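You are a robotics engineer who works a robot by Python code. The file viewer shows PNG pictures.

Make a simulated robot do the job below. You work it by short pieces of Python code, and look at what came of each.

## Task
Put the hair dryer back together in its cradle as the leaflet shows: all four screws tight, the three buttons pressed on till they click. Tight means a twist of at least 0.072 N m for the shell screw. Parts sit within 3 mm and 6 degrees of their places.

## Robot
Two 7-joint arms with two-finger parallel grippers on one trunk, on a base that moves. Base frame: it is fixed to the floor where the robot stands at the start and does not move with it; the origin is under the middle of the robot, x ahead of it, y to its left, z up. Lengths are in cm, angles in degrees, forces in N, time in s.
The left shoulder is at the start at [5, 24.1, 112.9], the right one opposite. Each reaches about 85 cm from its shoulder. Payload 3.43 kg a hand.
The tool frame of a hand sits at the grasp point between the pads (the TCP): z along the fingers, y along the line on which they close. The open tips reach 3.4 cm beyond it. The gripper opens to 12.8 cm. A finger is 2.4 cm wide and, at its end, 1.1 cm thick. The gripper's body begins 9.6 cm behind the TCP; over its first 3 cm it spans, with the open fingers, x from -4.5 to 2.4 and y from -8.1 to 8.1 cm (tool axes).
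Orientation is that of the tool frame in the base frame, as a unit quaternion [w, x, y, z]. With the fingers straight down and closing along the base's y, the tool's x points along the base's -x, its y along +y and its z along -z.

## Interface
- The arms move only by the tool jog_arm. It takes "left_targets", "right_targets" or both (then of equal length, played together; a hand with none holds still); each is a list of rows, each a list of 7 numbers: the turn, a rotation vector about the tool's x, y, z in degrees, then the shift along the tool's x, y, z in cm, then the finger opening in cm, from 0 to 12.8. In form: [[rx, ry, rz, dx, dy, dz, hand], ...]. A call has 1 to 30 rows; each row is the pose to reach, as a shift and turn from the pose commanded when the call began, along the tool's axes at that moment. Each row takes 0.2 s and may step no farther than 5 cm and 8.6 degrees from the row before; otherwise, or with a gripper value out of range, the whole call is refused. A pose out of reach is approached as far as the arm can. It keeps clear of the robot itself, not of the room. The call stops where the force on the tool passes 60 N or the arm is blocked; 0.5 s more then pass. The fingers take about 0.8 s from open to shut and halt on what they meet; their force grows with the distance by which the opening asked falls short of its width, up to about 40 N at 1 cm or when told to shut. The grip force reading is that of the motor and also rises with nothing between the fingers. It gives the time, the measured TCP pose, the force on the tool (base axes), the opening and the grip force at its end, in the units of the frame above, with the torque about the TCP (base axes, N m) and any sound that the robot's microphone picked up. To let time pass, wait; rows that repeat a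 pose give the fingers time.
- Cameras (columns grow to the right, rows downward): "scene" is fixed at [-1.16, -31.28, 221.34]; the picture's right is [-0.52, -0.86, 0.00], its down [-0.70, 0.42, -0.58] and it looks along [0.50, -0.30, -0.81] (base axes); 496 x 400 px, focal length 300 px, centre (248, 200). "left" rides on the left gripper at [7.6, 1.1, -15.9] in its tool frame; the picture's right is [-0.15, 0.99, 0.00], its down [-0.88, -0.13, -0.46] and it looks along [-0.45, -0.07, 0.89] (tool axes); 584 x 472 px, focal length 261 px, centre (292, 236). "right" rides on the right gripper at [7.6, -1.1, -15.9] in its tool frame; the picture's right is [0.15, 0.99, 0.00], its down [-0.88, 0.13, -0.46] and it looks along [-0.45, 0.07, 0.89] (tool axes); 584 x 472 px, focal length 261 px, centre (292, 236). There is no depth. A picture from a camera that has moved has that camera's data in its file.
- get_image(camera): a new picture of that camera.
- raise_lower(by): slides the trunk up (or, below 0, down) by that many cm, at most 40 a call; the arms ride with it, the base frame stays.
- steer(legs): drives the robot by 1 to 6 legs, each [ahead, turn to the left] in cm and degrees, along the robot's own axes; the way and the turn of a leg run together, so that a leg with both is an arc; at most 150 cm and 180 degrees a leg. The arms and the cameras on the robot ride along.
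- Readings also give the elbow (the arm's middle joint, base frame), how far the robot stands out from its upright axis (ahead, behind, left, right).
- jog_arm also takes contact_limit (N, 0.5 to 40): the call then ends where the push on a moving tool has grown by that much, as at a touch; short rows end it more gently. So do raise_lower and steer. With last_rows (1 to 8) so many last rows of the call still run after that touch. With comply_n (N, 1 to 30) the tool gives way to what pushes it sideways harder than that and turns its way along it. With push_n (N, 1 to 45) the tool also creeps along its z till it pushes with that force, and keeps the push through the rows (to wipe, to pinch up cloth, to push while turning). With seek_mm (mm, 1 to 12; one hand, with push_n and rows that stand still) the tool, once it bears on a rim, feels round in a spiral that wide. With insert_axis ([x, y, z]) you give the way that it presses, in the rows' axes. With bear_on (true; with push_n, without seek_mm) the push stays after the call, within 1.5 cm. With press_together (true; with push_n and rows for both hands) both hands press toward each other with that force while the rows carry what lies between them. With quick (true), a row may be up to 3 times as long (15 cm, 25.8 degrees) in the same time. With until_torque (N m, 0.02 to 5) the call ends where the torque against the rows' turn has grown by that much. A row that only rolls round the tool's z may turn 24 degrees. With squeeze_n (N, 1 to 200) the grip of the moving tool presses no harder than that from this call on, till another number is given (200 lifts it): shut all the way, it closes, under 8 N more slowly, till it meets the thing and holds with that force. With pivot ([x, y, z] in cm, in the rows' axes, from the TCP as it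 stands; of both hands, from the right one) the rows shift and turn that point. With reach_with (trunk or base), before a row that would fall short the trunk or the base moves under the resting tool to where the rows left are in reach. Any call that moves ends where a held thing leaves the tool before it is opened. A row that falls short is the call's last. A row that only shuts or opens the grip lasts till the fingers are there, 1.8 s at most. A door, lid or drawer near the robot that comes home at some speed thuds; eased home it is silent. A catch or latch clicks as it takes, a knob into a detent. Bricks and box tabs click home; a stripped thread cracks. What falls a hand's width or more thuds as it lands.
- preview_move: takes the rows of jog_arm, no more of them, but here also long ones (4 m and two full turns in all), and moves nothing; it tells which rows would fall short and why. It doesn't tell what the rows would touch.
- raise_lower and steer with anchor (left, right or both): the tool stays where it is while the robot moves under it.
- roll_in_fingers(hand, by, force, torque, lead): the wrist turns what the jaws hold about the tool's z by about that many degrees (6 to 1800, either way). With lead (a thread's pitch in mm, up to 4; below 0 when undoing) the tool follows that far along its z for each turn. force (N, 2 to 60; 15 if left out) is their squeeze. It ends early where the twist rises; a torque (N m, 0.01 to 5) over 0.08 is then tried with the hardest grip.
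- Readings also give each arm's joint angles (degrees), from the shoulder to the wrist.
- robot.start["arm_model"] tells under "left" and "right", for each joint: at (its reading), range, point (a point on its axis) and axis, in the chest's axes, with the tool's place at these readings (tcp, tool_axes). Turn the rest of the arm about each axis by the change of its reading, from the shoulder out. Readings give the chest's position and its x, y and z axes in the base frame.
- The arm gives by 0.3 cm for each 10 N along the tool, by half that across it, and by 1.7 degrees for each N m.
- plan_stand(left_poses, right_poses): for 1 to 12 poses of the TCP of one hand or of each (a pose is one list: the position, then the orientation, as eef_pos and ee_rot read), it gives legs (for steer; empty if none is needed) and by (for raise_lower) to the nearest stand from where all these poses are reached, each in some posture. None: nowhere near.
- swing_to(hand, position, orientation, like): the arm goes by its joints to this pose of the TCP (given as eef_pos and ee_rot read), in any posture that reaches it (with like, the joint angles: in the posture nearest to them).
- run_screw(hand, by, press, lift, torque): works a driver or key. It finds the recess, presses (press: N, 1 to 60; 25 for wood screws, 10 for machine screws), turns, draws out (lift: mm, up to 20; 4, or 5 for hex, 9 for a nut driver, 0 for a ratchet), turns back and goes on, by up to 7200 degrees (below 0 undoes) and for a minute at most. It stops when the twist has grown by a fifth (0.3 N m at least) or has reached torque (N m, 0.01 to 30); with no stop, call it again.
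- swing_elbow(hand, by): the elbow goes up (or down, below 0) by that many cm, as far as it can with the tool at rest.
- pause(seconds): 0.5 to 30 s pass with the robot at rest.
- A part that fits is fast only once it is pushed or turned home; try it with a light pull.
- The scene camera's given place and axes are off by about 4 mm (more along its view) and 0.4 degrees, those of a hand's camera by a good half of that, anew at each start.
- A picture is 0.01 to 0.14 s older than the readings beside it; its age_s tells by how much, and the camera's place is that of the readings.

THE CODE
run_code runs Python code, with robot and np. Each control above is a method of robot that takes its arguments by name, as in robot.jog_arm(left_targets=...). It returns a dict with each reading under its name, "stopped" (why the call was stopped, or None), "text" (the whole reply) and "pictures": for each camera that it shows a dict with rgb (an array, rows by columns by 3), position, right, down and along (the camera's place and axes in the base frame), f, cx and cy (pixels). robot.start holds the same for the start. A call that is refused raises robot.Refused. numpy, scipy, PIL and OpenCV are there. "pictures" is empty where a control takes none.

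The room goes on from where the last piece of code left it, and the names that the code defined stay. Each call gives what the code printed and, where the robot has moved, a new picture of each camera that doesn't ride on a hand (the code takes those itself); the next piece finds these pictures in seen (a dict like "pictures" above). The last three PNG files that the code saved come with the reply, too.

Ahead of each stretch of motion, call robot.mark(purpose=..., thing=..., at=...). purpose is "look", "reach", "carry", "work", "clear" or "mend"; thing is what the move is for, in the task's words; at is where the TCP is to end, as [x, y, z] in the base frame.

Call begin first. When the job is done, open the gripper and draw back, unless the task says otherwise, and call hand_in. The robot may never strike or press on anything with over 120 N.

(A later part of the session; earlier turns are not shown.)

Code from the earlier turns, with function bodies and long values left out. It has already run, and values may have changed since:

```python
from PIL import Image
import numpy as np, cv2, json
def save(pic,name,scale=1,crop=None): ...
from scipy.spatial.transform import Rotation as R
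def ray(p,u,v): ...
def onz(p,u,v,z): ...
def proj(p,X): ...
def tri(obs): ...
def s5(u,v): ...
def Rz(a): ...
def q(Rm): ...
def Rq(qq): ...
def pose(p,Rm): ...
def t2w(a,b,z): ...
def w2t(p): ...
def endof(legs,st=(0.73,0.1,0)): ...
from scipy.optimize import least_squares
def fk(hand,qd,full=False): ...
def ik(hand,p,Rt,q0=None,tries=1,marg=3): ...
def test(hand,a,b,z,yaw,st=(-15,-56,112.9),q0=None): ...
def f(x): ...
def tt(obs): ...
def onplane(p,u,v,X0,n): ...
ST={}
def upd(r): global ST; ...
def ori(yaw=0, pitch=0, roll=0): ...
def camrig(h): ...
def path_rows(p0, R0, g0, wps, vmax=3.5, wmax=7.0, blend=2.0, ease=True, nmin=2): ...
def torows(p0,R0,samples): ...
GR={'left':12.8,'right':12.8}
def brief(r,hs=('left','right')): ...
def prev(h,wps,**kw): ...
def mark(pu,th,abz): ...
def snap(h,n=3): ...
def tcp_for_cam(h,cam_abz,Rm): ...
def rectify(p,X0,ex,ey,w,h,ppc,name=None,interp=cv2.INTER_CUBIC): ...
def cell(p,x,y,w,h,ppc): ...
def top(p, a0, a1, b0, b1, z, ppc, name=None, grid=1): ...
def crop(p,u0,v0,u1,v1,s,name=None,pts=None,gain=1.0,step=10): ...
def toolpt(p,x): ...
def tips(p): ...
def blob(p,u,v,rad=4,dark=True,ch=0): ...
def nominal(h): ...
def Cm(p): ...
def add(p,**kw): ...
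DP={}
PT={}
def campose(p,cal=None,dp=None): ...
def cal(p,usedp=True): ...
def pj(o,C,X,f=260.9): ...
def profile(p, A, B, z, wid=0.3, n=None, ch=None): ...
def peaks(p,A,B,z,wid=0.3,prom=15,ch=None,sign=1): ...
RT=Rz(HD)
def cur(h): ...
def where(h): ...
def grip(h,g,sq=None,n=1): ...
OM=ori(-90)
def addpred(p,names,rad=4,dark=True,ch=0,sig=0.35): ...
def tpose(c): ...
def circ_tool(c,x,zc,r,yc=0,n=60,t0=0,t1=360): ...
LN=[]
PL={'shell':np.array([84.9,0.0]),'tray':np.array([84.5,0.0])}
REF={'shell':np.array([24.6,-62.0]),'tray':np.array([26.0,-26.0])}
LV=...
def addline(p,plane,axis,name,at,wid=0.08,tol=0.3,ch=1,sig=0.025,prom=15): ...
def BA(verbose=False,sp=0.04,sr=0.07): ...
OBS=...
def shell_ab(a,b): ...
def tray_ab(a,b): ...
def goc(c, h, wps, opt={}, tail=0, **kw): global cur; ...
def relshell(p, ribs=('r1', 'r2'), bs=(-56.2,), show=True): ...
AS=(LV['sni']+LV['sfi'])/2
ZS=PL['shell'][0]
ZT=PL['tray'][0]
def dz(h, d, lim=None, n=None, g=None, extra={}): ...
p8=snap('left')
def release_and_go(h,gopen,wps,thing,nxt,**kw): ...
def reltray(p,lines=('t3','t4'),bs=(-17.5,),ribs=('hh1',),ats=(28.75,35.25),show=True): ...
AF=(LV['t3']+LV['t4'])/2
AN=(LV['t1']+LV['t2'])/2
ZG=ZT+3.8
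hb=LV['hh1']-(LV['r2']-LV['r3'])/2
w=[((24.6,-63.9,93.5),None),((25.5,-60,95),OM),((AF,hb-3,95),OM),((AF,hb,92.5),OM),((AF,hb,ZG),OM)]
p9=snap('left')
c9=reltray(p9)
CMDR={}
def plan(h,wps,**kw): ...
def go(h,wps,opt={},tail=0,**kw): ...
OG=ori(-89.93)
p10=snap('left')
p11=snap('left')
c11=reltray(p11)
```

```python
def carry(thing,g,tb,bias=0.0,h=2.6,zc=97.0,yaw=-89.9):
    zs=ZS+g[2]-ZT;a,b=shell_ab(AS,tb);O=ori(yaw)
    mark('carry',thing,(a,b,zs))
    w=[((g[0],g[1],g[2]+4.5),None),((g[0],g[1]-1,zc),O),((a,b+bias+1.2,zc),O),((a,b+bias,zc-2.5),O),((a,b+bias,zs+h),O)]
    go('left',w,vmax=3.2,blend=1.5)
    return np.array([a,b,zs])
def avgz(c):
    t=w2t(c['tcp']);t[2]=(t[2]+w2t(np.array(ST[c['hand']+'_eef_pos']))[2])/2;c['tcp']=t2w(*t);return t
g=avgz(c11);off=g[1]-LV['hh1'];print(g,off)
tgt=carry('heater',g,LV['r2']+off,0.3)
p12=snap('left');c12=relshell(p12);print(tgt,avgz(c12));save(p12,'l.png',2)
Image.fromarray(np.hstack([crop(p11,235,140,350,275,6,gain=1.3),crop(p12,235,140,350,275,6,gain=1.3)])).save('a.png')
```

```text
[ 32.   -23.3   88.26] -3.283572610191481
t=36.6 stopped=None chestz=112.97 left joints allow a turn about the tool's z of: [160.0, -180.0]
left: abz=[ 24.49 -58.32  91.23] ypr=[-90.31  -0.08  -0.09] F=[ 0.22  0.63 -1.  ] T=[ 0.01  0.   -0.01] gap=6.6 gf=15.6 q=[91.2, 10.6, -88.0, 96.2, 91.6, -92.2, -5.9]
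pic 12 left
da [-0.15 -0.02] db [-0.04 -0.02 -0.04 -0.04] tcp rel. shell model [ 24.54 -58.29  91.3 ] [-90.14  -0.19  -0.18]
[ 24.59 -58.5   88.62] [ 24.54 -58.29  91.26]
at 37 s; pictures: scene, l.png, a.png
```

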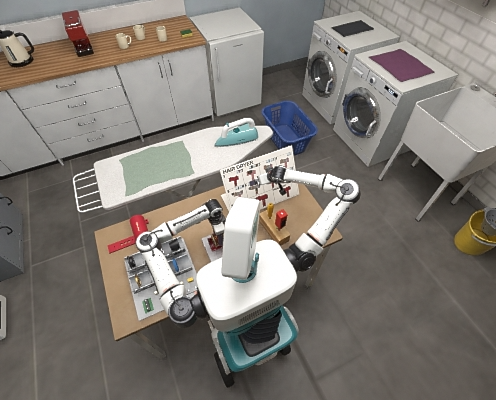

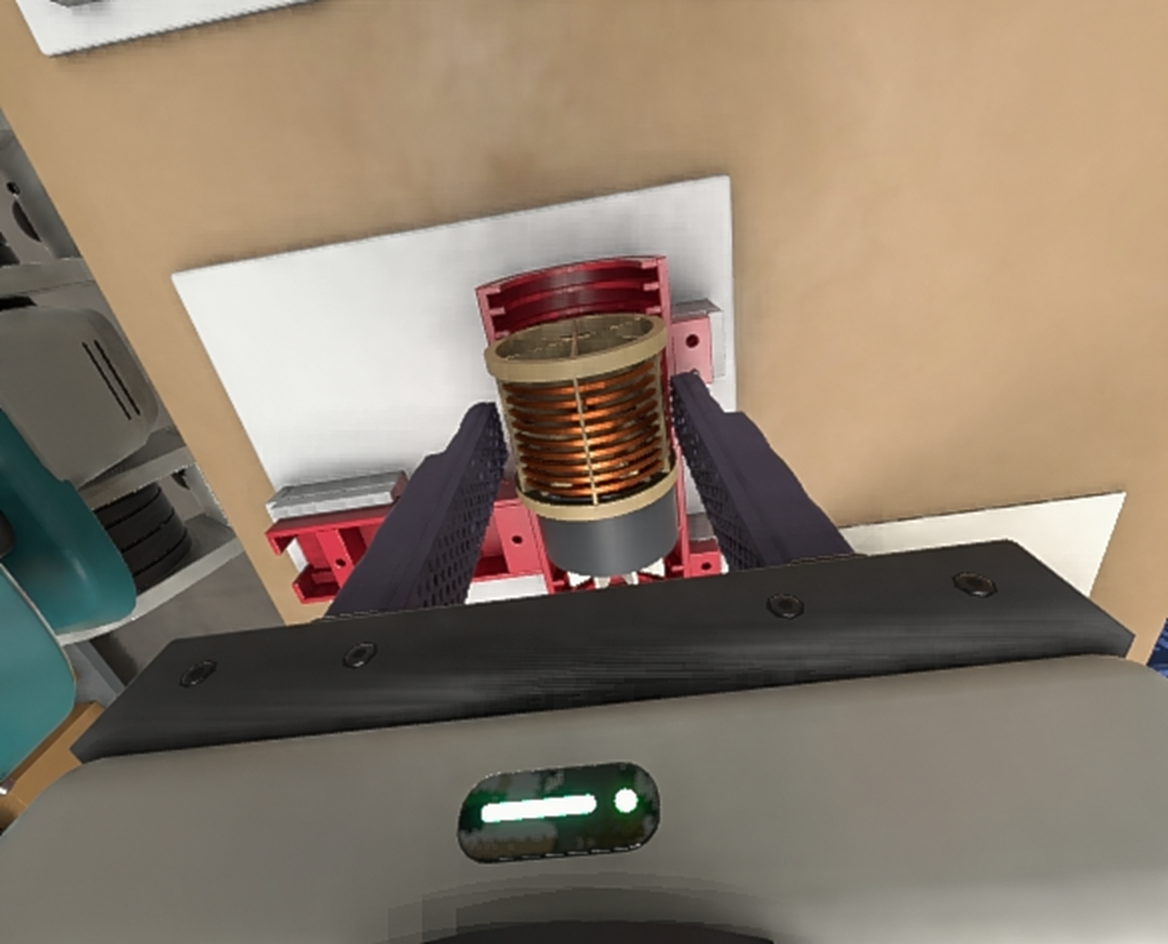

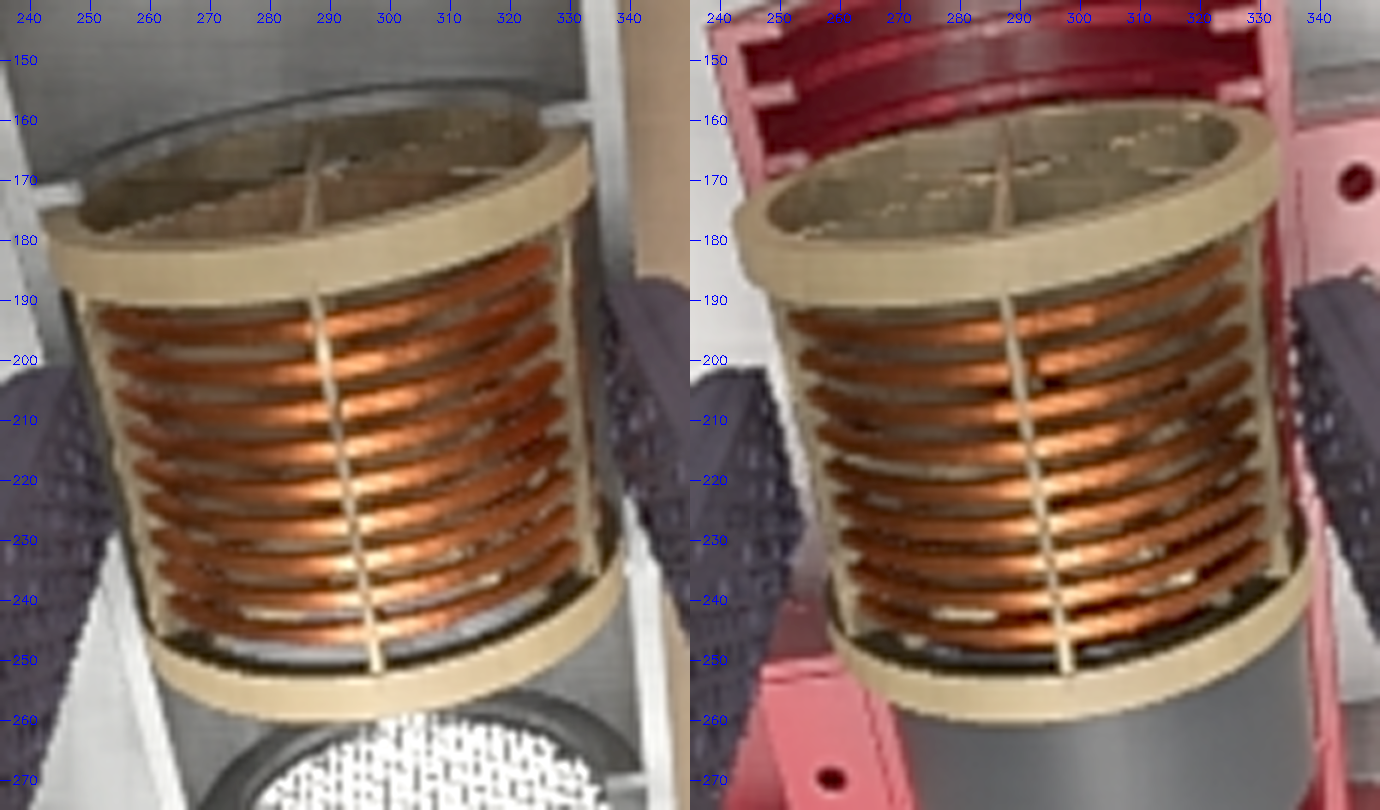

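```python
def locate(p,pts=(),ribs=(),rims=(),plane='shell',keep=True,show=True,ats=None):
    # fit this picture's pose to the known features, with both readings as priors
    DP.pop(p['id'],None);c=cal(p,False);n0,nl=len(OBS),len(LN)
    for n in pts:
        u,v=proj(c,PT[n]);d=np.linalg.norm(c['position']-PT[n]);bright=n.startswith('pin')
        rad=max(3.5,(0.43 if not bright else .45)*261/d)
        try: uu,vv=blob(p,u,v,rad+1,not bright,None if bright else 0);uu,vv=blob(p,uu,vv,rad,not bright,None if bright else 0)
        except Exception: continue
        if np.hypot(uu-u,vv-v)<4: OBS.append((p,n,uu,vv,0.35))
        else: print('miss',n)
    for at in (ats or (21.35,27.85)):
        for n in ribs: addline(p,plane,1,n,at,ch=1 if plane=='shell' else None)
    for n,b in rims: addline(p,plane,0,n,b,0.2,ch=1 if plane=='shell' else None)
    ob,ln=OBS[n0:],LN[nl:]
    t2=p['tcp']-c['tcp'];r2=np.degrees((Rq(p['quat'])*R.from_matrix(c['Rt']).inv()).as_rotvec())
    def f(dp):
        o,C,_,_=campose(p,None,dp);e=[(pj(o,C,PT[x[1]])-x[2:4])/x[4] for x in ob];el=[]
        for x in ln:
            d=C@np.array([(x[4]-292)/260.9,(x[5]-236)/260.9,1]);W=o+d*(PL[x[1]][0]-o[2])/d[2];ab=w2t(W)[:2]-REF[x[1]];y=np.radians(PL[x[1]][1])
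            ab=np.array([ab[0]*np.cos(y)+ab[1]*np.sin(y),-ab[0]*np.sin(y)+ab[1]*np.cos(y)])+REF[x[1]];el.append((ab[x[2]]-LV[x[3]])/x[6])
        return np.r_[np.ravel(e),el,(dp[:3]-t2/2)/0.045,(dp[3:]-r2/2)/0.07]
    s=least_squares(f,np.zeros(6),loss='soft_l1',f_scale=1.5);DP[p['id']]=s.x
    if not keep: del OBS[n0:],LN[nl:]
    c=cal(p);t,e=tpose(c)
    if show: print('pic',p['id'],'tcp',t,e,'dp',s.x,'res',np.round(s.fun[:-6],1).tolist())
    return c
c11=locate(p11,['ulug','uh1','pin3'],['hh1'],[('t1',-18.5),('t2',-18.5),('t3',-17.5),('t4',-17.5),('t3',-13.2),('t4',-13.2)],'tray',ats=(28.75,35.25))
c12=locate(p12,['h1','h2','h3','h4'],['r1'],[])
```

```text
pic 11 tcp [ 31.99 -23.29  88.25] [-90.19  -0.13  -0.09] dp [-0.06 -0.02  0.08 -0.1  -0.11 -0.02] res [0.4, -0.0, 0.1, 0.4, 1.0, 0.1, -0.5, -0.2, -0.1, 0.5, 0.5, -0.3, 0.9, -0.1]
pic 12 tcp [ 24.49 -58.3   91.23] [-90.2   -0.15  -0.13] dp [ 0.05  0.03 -0.07 -0.04 -0.05 -0.06] res [-0.2, 0.1, 0.5, 0.1, 0.0, -1.1, 0.0, 0.1, 0.1, -0.2]
at 37 s; pictures: none, as the robot has not moved
```

```python
def seat(c,tgt,pts,ribs,h=2.0,tol=0.05,yaw=-89.9,lim=4):
    goc(c,'left',[((tgt[0],tgt[1],tgt[2]+h),ori(yaw))],nmin=3,tail=1)
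    p=snap('left');c=locate(p,pts,ribs);t,e=tpose(c);err=tgt[:2]-t[:2];print('err',err)
    if abs(err[1])>0.15 or abs(err[0])>0.2: return p,c
    Rm=R.from_matrix(c['Rt']);rows=[];n=7;D=t[2]-tgt[2]+0.12
    for i in range(n):
        d=np.array([*(err*(np.abs(err)>0.03)),0])+[0,0,-D*(i+.3)/(n-.7)]
        rows.append([0,0,0,*map(float,Rm.inv().apply(RT.apply(d))),GR['left']])
    r=upd(robot.jog_arm(left_targets=rows,contact_limit=lim));brief(r,('left',))
    p=snap('left');c=locate(p,pts,ribs);print('left to seat',tpose(c)[0]-tgt);return p,c
tgt=np.array([*shell_ab(AS,LV['r2']-23.29-LV['hh1']),ZS+88.25-ZT]);print(tgt)
p13,c13=seat(c12,tgt,['h1','h2','h4'],['r1']);save(p13,'l.png',2)
```

```text
[ 24.59 -58.49  88.61]
t=37.5 stopped=None chestz=112.97 left joints allow a turn about the tool's z of: [160.0, -180.0]
left: abz=[ 24.52 -58.65  90.73] ypr=[-89.9   -0.01   0.16] F=[-0.61  0.03 -0.1 ] T=[-0.    0.02  0.01] gap=6.6 gf=15.6 q=[90.7, 10.3, -88.5, 96.1, 90.7, -91.6, -5.4]
pic 13 left
pic 13 tcp [ 24.57 -58.55  90.67] [-89.86  -0.01   0.17] dp [-0.05 -0.01 -0.05  0.04 -0.03 -0.02] res [-0.3, -0.1, 0.7, -0.5, -0.4, -0.3, 0.3, -0.3]
err [0.01 0.06]
t=39.7 stopped=stopped in row 7 (left hand): the force on the tool changed by as much as was asked; the commanded pose now lies on the row's line, as far along as the tool got chestz=112.97 left joints allow a turn about the tool's z of: [160.0, -180.0]|stopped in row 7 (left hand): the force on the tool changed by as much as was asked; the commanded pose now lies on the row's line, as far along as the tool got
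left: abz=[ 24.59 -58.56  88.77] ypr=[-89.9   -0.01   0.16] F=[-0.29 -0.14  0.6 ] T=[-0.    0.02 -0.02] gap=6.6 gf=15.0 q=[88.7, 10.6, -89.8, 96.2, 88.6, -90.0, -5.7]
pic 14 left
pic 14 tcp [ 24.59 -58.47  88.66] [-89.85   0.01   0.13] dp [-0.05 -0.06  0.07  0.02 -0.03  0.  ] res [-0.5, 0.2, 0.5, -0.0, -0.4, -0.5, 0.3, -0.2]
left to seat [0.   0.02 0.05]
at 40 s; pictures: scene, l.png
```

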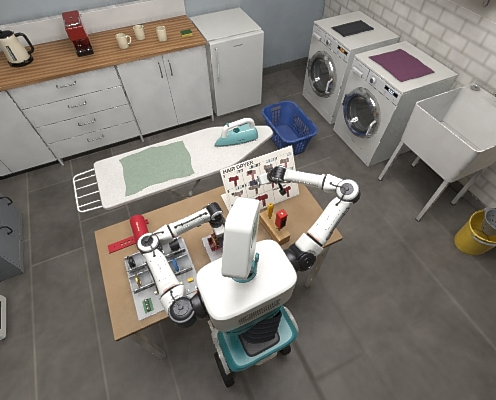

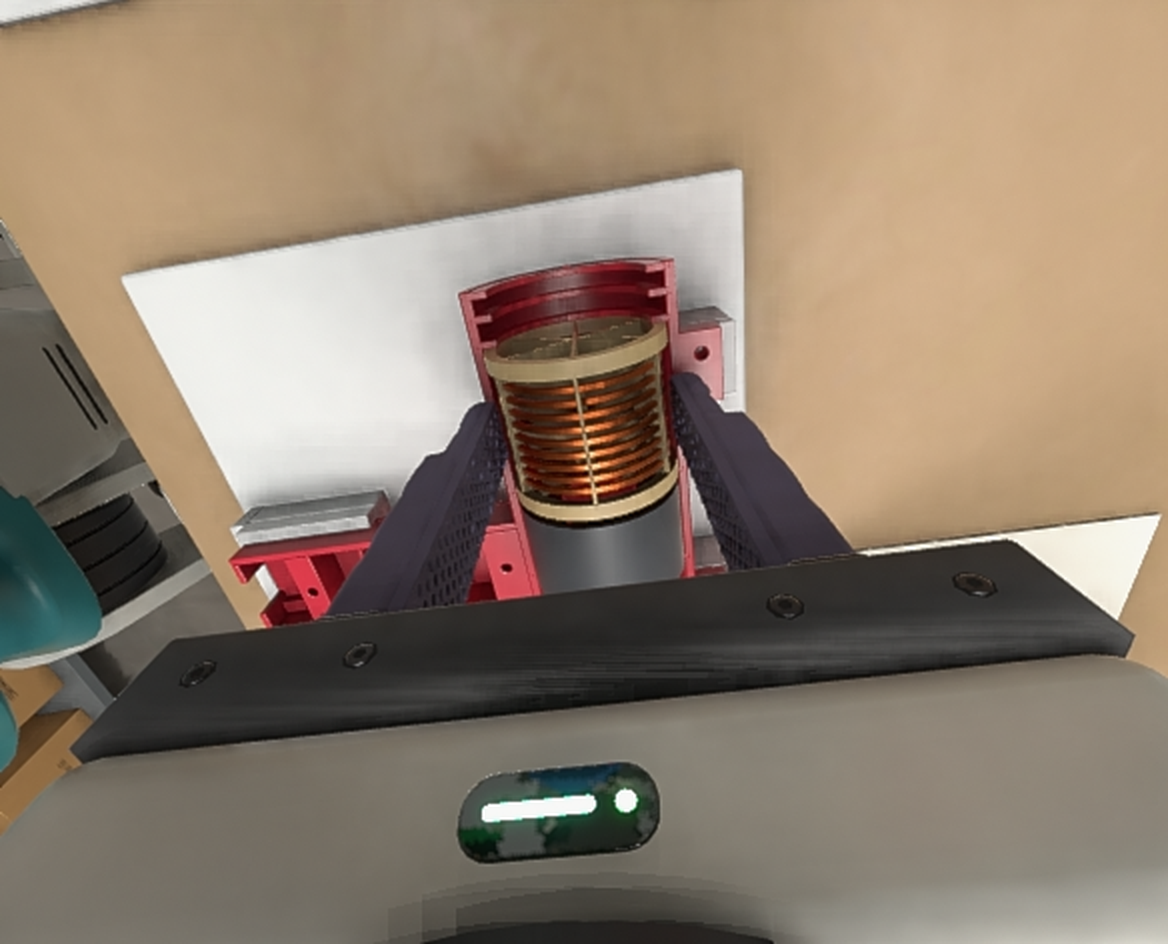

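```python
LV['b1']=-33.55
fb=LV['b1']-0.77
w=[((24.59,-58.47,90.5),None,7.0),((24.5,-58.0,94.5),OG,8.4),((AN,fb-2,95),OG),((AN,fb,93),OG),((AN,fb,91.0),OG)]
release_and_go('left',7.0,w,'heater','filter',vmax=3.5,blend=1.2)
p15=snap('left');save(p15,'l.png',2)
c15=locate(p15,[],['b1'],[('t1',-29),('t2',-29),('t1',-23),('t2',-23),('t3',-23),('t4',-23)],'tray',ats=(17.8,24.2))
```

```text
t=40.9 stopped=None chestz=113.0 left joints allow a turn about the tool's z of: [160.0, -180.0]
left: abz=[ 24.32 -58.43  88.8 ] ypr=[-89.74   0.25  -0.07] F=[-5.07  1.08  1.5 ] T=[0.02 0.12 0.02] gap=7.41 gf=0.1 q=[88.6, 10.7, -89.7, 96.5, 88.8, -90.0, -5.2]
t=43.4 stopped=None chestz=113.16 left joints allow a turn about the tool's z of: [140.0, -190.0]
left: abz=[ 21.46 -34.27  90.91] ypr=[-89.99  -0.26   0.23] F=[-0.16 -0.32 -0.2 ] T=[0.04 0.   0.  ] gap=8.42 gf=0.0 q=[87.7, 56.6, -84.8, 123.3, 90.4, -93.5, -24.6]
pic 15 left
pic 15 tcp [ 21.39 -34.34  90.91] [-89.95  -0.19   0.22] dp [-0.02 -0.09 -0.03  0.02  0.01 -0.02] res [0.0, 0.8, -0.5, 0.6, -0.5, 0.6, 0.4, -0.1]
at 43 s; pictures: scene, l.png
```

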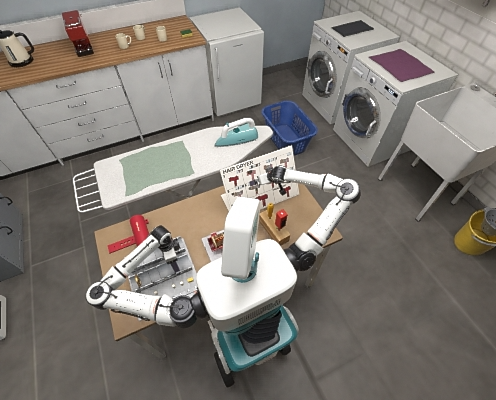

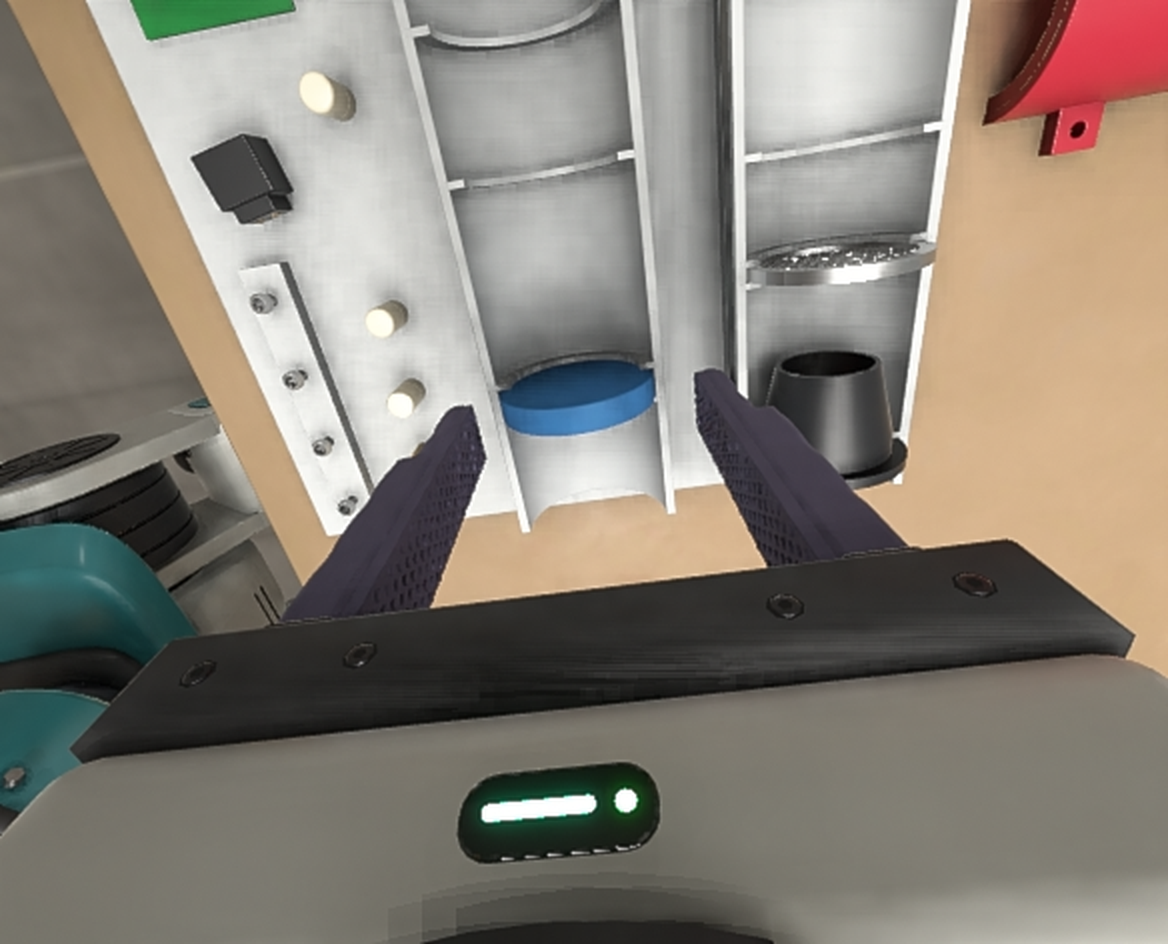

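```python
for a in (17.8,24.2): print(peaks(c15,(a,-20),(a,-34.2),ZT,0.08,20))
for a in (28.8,35.2): print(peaks(c15,(a,-25),(a,-33),ZT,0.08,20))
def pick(c,a,b,rims,ribs,ats,pts=(),sq=15,zg=None):
    goc(c,'left',[((*tray_ab(a,b),zg or ZG),OG,8.0)],vmax=1.2,nmin=3,tail=1)
    p=snap('left');c=locate(p,pts,ribs,rims,'tray',ats=ats);t=tpose(c)[0]
    if abs(t[0]-a)>0.15: print('off centre');return p,c,None,None
    grip('left',0,sq=sq)
    p2_=snap('left');c2=locate(p2_,pts,ribs,rims,'tray',ats=ats);return p,c,p2_,c2
p16,c16,p17,c17=pick(c15,AN,fb,[('t1',-29),('t2',-29),('t1',-23),('t2',-23),('t3',-28),('t4',-28)],['b1'],(17.8,24.2))
save(p17,'l.png',2)
```

```text
[(-20.4, 0.34), (-21.02, 0.27), (-23.38, 3.37), (-25.58, 0.29), (-28.85, 5.28), (-33.56, 0.22)]
[(-23.5, 3.34), (-25.58, 0.28), (-29.06, 5.83), (-33.53, 0.22)]
[(-26.38, 0.25), (-27.74, 1.96), (-30.04, 0.24), (-30.9, 0.21)]
[(-26.38, 0.28), (-26.38, 0.28), (-28.05, 2.33), (-30.03, 0.24), (-30.55, 0.16)]
t=45.0 stopped=None chestz=113.15 left joints allow a turn about the tool's z of: [140.0, -190.0]
left: abz=[ 21.09 -34.33  88.29] ypr=[-89.99   0.25  -0.07] F=[-0.06 -0.31  0.1 ] T=[0.01 0.01 0.  ] gap=8.03 gf=0.1 q=[84.5, 57.1, -86.4, 123.9, 87.0, -90.7, -24.6]
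pic 16 left
pic 16 tcp [ 21.02 -34.36  88.33] [-89.95   0.2   -0.01] dp [-0.08 -0.04 -0.04 -0.06  0.04 -0.05] res [-1.5, 5.5, -0.4, 0.5, -0.1, 0.6, 0.2, -0.4]
t=46.7 stopped=None chestz=113.15 left joints allow a turn about the tool's z of: [140.0, -190.0]
left: abz=[ 21.08 -34.34  88.3 ] ypr=[-89.99   0.24   0.1 ] F=[-0.07  0.6  -0.5 ] T=[-0.03 -0.    0.01] gap=6.57 gf=12.1 q=[84.5, 57.1, -86.4, 123.9, 87.0, -90.7, -24.6]
pic 17 left
miss 17 b1 17.8
miss 17 b1 24.2
pic 17 tcp [ 21.01 -34.33  88.34] [-89.94   0.18   0.07] dp [-0.07 -0.   -0.04 -0.07 -0.03 -0.02] res [0.1, 0.5, -0.3, 0.5, 0.2, -0.4]
at 47 s; pictures: scene, l.png
```

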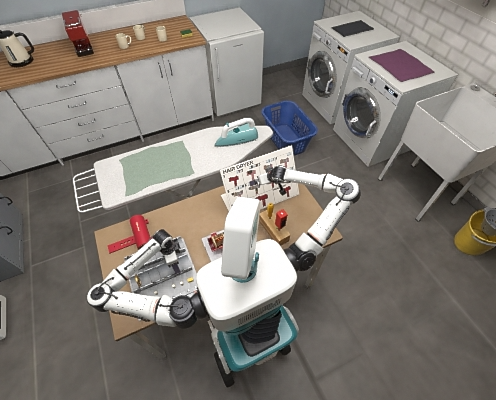

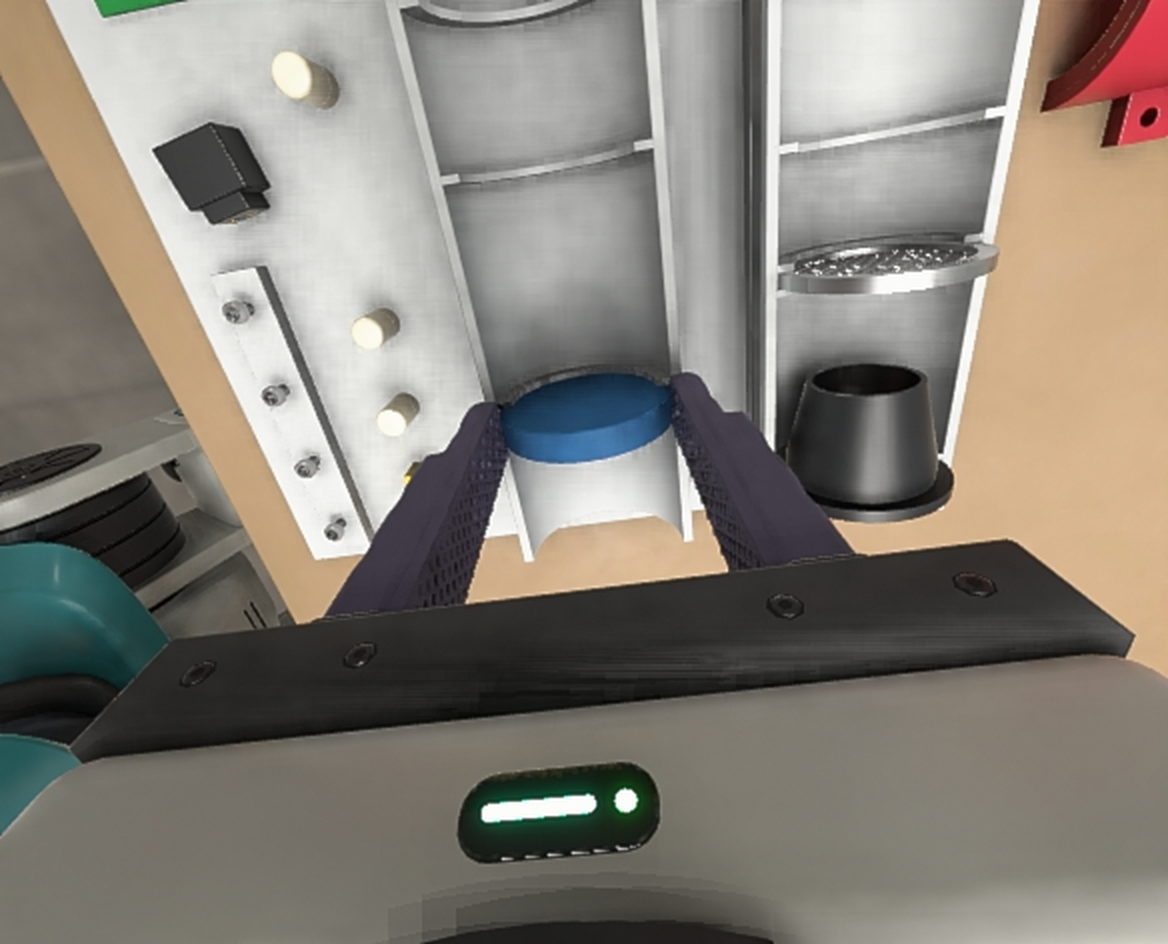

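```python
LN[:]=[x for x in LN if not (x[0]['id']==16 and x[3]=='b1')]
LV['m2']=-25.58;LV['hh2']=-26.38;LV['me1']=-30.03;LV['b1']=-33.55
for at in (17.8,24.2): addline(p15,'tray',1,'m2',at,ch=None);addline(p11,'tray',1,'m2',at,ch=None);addline(p11,'tray',1,'m1',at,ch=None)
c17=locate(p17,[],['m2'],[],'tray',ats=(17.8,24.2))
g=tpose(c17)[0];off=g[1]-tray_ab(AN,LV['b1'])[1];print(off)
tgt=carry('filter',g,LV['r5']+off,-0.15,h=2.8)
p18=snap('left');c18=locate(p18,['h1','h2','h3','h4'],[],[],keep=False);print(tgt);save(p18,'l.png',2)
Image.fromarray(np.hstack([crop(p17,235,160,350,255,6,gain=1.3),crop(p18,235,160,350,255,6,gain=1.3)])).save('a.png')
top(c18,8,32,-75,-52,ZS,50,'b.png')
```

```text
miss 11 m2 24.2
pic 17 tcp [ 21.08 -34.33  88.34] [-89.96   0.18   0.06] dp [-0.01 -0.02 -0.04 -0.07 -0.02 -0.04] res [-0.1, 0.2]
-0.775719015109317
t=50.6 stopped=None chestz=112.93 left joints allow a turn about the tool's z of: [160.0, -180.0]
left: abz=[ 24.5  -69.87  91.44] ypr=[-89.99  -0.16  -0.01] F=[-0.41  0.05  0.7 ] T=[-0.    0.03  0.01] gap=6.57 gf=11.9 q=[92.9, -10.8, -89.3, 73.9, 92.7, -91.2, -6.5]
pic 18 left
pic 18 tcp [ 24.42 -69.75  91.53] [-89.82  -0.2   -0.01] dp [-0.03 -0.05 -0.02  0.01 -0.03  0.07] res [-0.6, 0.8, 1.4, 0.3, -0.3, 1.0, -0.7, -9.0]
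[ 24.61 -69.44  88.7 ]
at 51 s; pictures: scene, l.png, a.png, b.png
```

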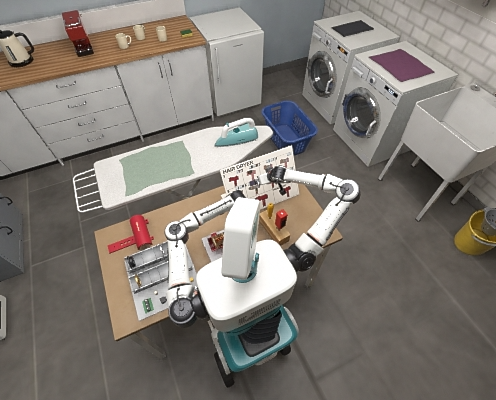

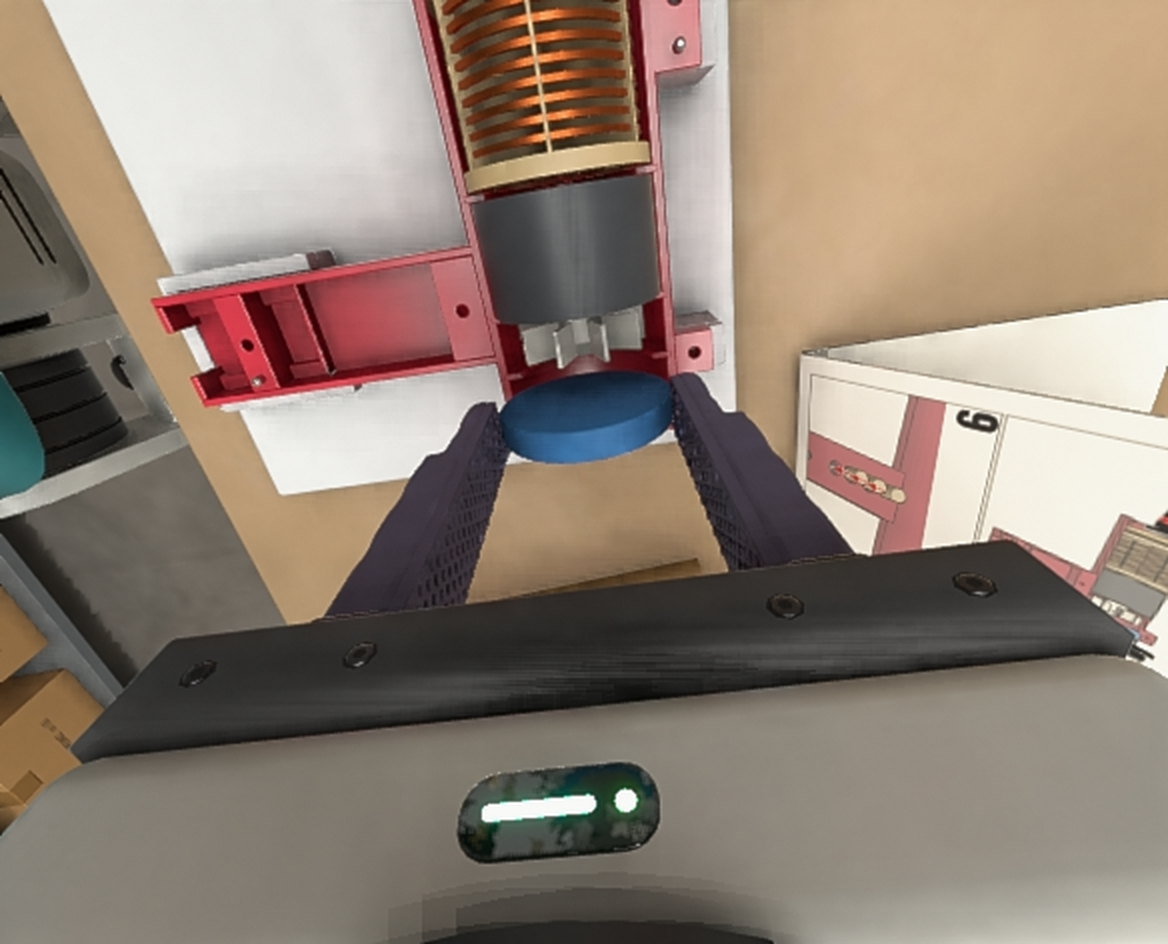

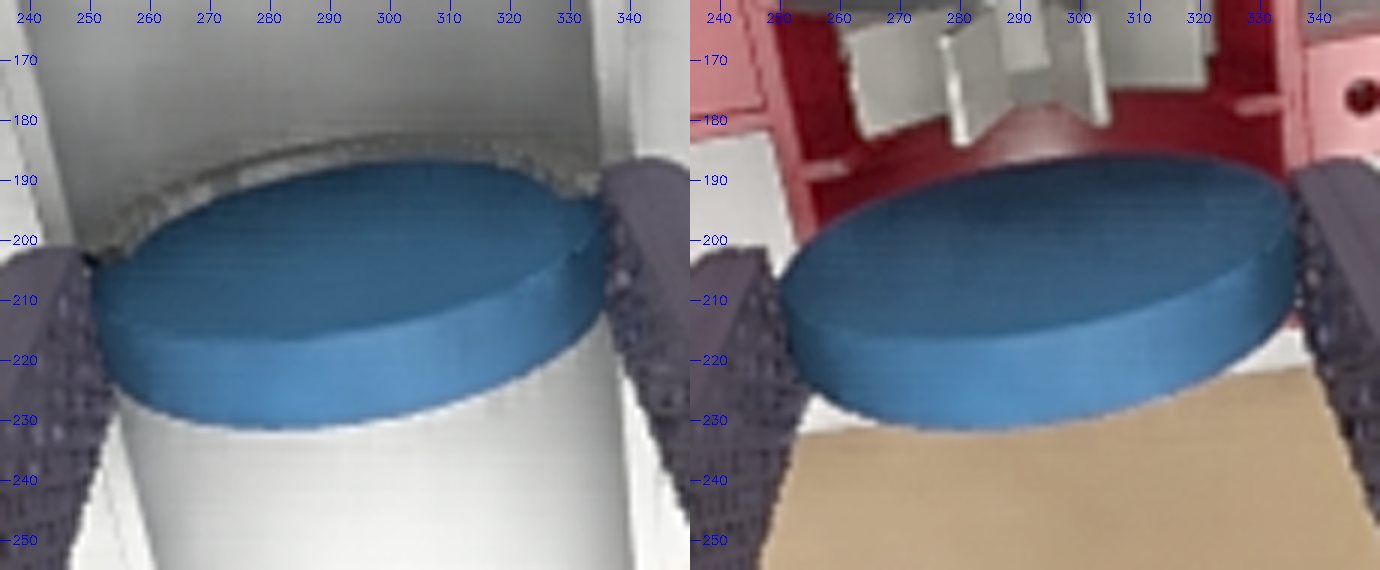

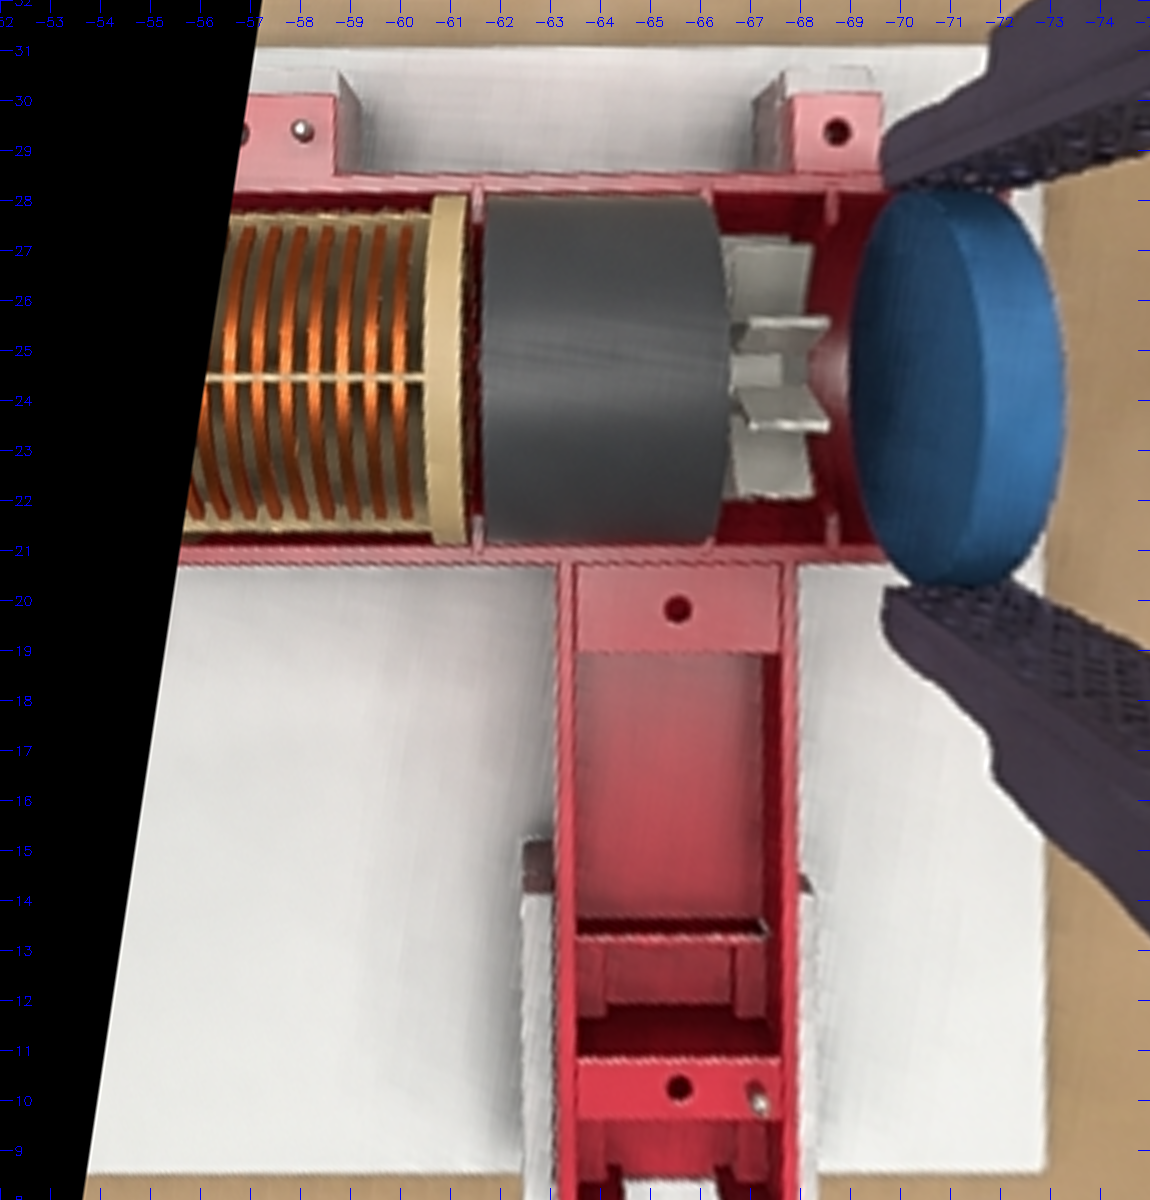

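```python
c18=locate(p18,['h1','h2','h3'],['r3','r5'],[])
p19,c19=seat(c18,tgt,['h1','h2','h3'],['r3']);save(p19,'l.png',2)
```

```text
pic 18 tcp [ 24.42 -69.78  91.49] [-89.91  -0.18  -0.03] dp [-0.04 -0.07 -0.06 -0.01 -0.   -0.01] res [-1.1, 0.2, 0.5, 0.3, -0.1, 0.1, -0.1, 0.1, -0.3, -0.4]
t=51.6 stopped=None chestz=112.93 left joints allow a turn about the tool's z of: [160.0, -180.0]
left: abz=[ 24.72 -69.41  90.63] ypr=[-89.99  -0.16  -0.01] F=[-0.52  0.14 -0.2 ] T=[-0.02 -0.01 -0.03] gap=6.57 gf=11.9 q=[92.0, -10.1, -89.9, 74.4, 92.0, -90.5, -6.7]
pic 19 left
pic 19 tcp [ 24.67 -69.39  90.66] [-89.86  -0.15  -0.04] dp [ 0.08 -0.09 -0.07 -0.   -0.05  0.03] res [-1.4, 0.7, 0.9, 0.4, 0.6, -3.9, 0.5, 0.1]
err [-0.06 -0.05]
t=53.9 stopped=stopped in row 7 (left hand): the force on the tool changed by as much as was asked; the commanded pose now lies on the row's line, as far along as the tool got chestz=112.92 left joints allow a turn about the tool's z of: [160.0, -180.0]|stopped in row 7 (left hand): the force on the tool changed by as much as was asked; the commanded pose now lies on the row's line, as far along as the tool got
left: abz=[ 24.8  -69.28  88.64] ypr=[-89.82  -0.16  -0.01] F=[-1.41  0.03  0.6 ] T=[-0.    0.01  0.01] gap=6.56 gf=12.1 q=[90.1, -10.1, -91.2, 74.6, 90.3, -89.0, -6.5]
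pic 20 left
pic 20 tcp [ 24.68 -69.43  88.76] [-89.79  -0.15   0.01] dp [-0.05 -0.07 -0.01  0.02  0.08  0.05] res [-2.8, 0.6, -0.3, 0.2, 1.2, -1.3, 0.6, 0.7]
left to seat [0.07 0.01 0.06]
at 54 s; pictures: scene, l.png
```

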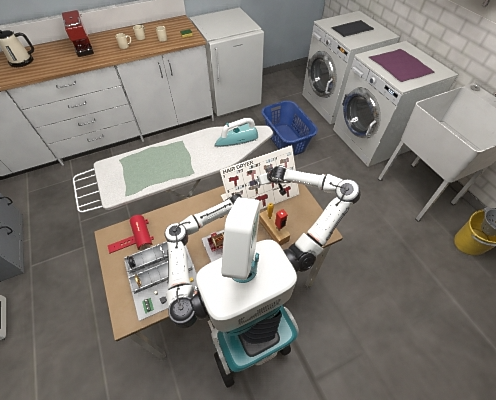

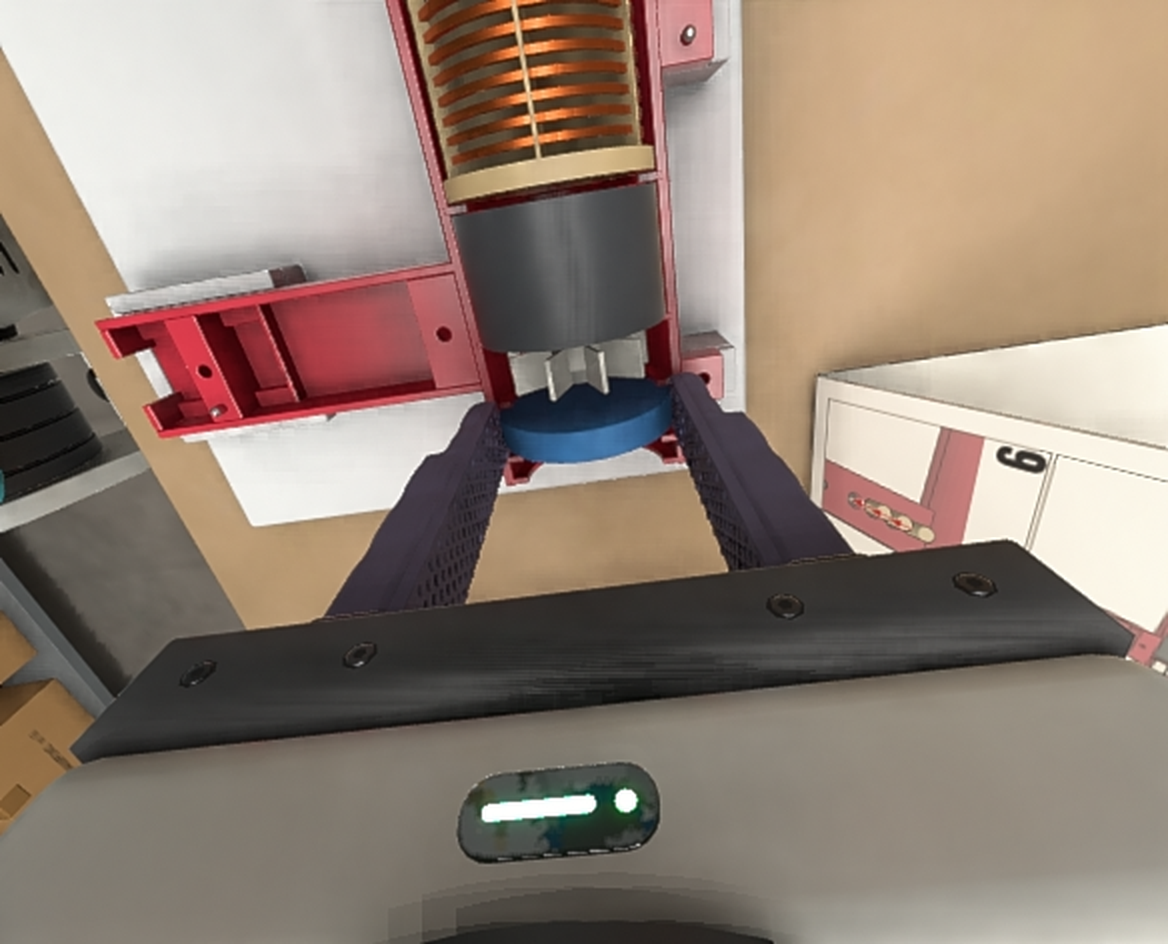

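```python
OBS[:]=[o for o in OBS if not (o[0]['id'] in (19,20) and o[1]=='h3')]
gb=(LV['g1']+LV['g2'])/2+0.7
w=[((24.6,-69.43,92.5),None),((24.3,-67,95),OG),((AN,gb-2.5,95),OG),((AN,gb,93),OG),((AN,gb,91.0),OG)]
release_and_go('left',8.4,w,'filter','grille',vmax=4,blend=1.5)
p21=snap('left');save(p21,'l.png',2)
RN=[('t1',-13.3),('t2',-13.3),('t3',-13.2),('t4',-13.2)]
c21=locate(p21,['pin1','pin2','pin3'],['g1'],RN,'tray',ats=(17.8,24.2))
```

```text
t=54.5 stopped=None chestz=112.93 left joints allow a turn about the tool's z of: [160.0, -180.0]
left: abz=[ 24.8  -69.27  88.63] ypr=[-89.82  -0.16  -0.01] F=[-0.05  1.2  -1.  ] T=[ 0.01 -0.01  0.  ] gap=8.38 gf=0.2 q=[90.1, -10.1, -91.2, 74.6, 90.3, -89.0, -6.5]
t=58.4 stopped=None chestz=113.03 left joints allow a turn about the tool's z of: [110.0, -230.0]
left: abz=[ 20.9  -15.25  90.8 ] ypr=[-89.9    0.16   0.01] F=[-0.37 -0.25  0.  ] T=[ 0.03 -0.01  0.  ] gap=8.38 gf=0.0 q=[83.8, 83.5, -80.8, 113.5, 90.7, -92.8, -61.3]
pic 21 left
pic 21 tcp [ 20.93 -15.19  90.76] [-89.87   0.15   0.06] dp [-0.04  0.09 -0.05  0.03  0.04 -0.07] res [-0.0, -0.0, 0.3, -0.2, 0.1, -0.6, -0.6, 0.3, 0.6, -1.3, 0.6, 0.3]
at 58 s; pictures: scene, l.png
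```

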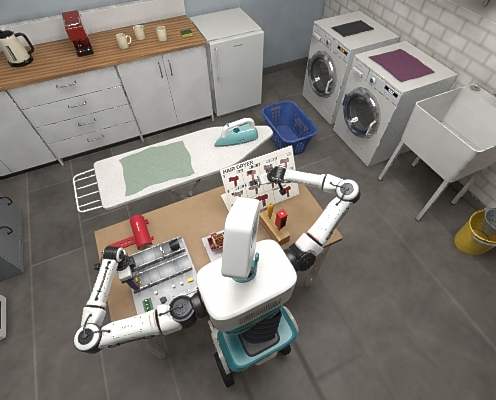

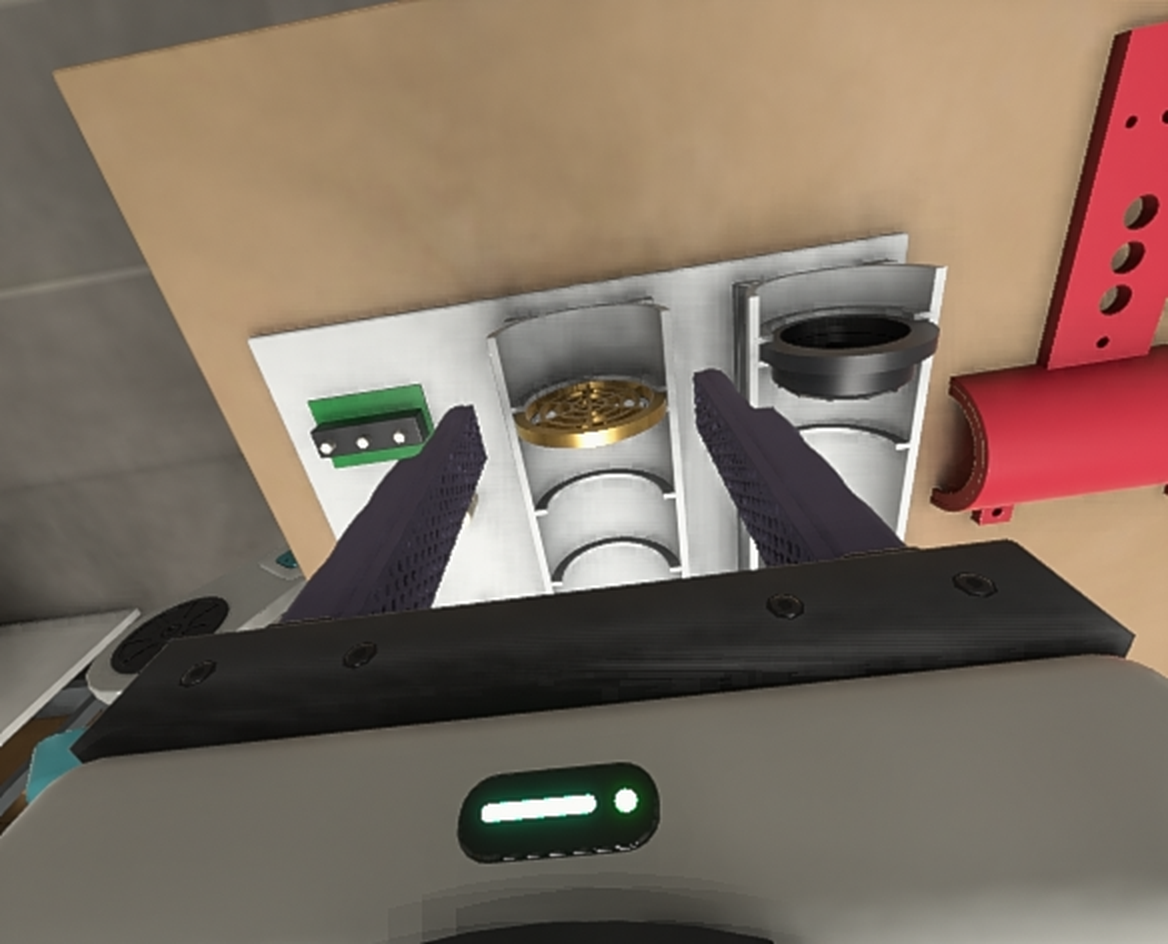

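```python
p22,c22,p23,c23=pick(c21,AN,gb,RN,['m1'],(17.8,24.2),['pin1','pin2','pin3'],sq=15)
save(p23,'l.png',2)
```

```text
t=60.0 stopped=None chestz=113.03 left joints allow a turn about the tool's z of: [110.0, -230.0]
left: abz=[ 21.08 -15.33  88.27] ypr=[-89.74   0.08   0.09] F=[-0.15  0.38  0.2 ] T=[-0.01 -0.01  0.  ] gap=8.11 gf=0.0 q=[80.9, 83.2, -82.4, 113.6, 88.5, -89.0, -60.8]
pic 22 left
miss 22 t2 -13.3
pic 22 tcp [ 20.97 -15.35  88.27] [-89.77   0.12   0.14] dp [ 0.03  0.09 -0.07  0.07  0.01  0.04] res [1.8, -0.4, -0.1, 0.7, -0.6, -0.5, -0.5, 0.1, 0.8, 0.3, -0.2]
t=61.9 stopped=None chestz=113.02 left joints allow a turn about the tool's z of: [110.0, -230.0]
left: abz=[ 20.98 -15.45  88.32] ypr=[-89.74  -0.01   0.16] F=[ 0.19 -0.68  0.  ] T=[-0.02 -0.    0.01] gap=6.55 gf=11.7 q=[80.9, 83.2, -82.2, 113.7, 88.5, -89.1, -60.8]
pic 23 left
miss 23 t1 -13.3
miss 23 t2 -13.3
pic 23 tcp [ 20.98 -15.38  88.36] [-89.74   0.04   0.18] dp [ 0.03  0.09 -0.07  0.08 -0.05 -0.03] res [1.0, -0.3, -0.4, 0.2, -0.6, -0.3, -0.7, 0.2, 0.1, -0.4]
at 62 s; pictures: scene, l.png
```

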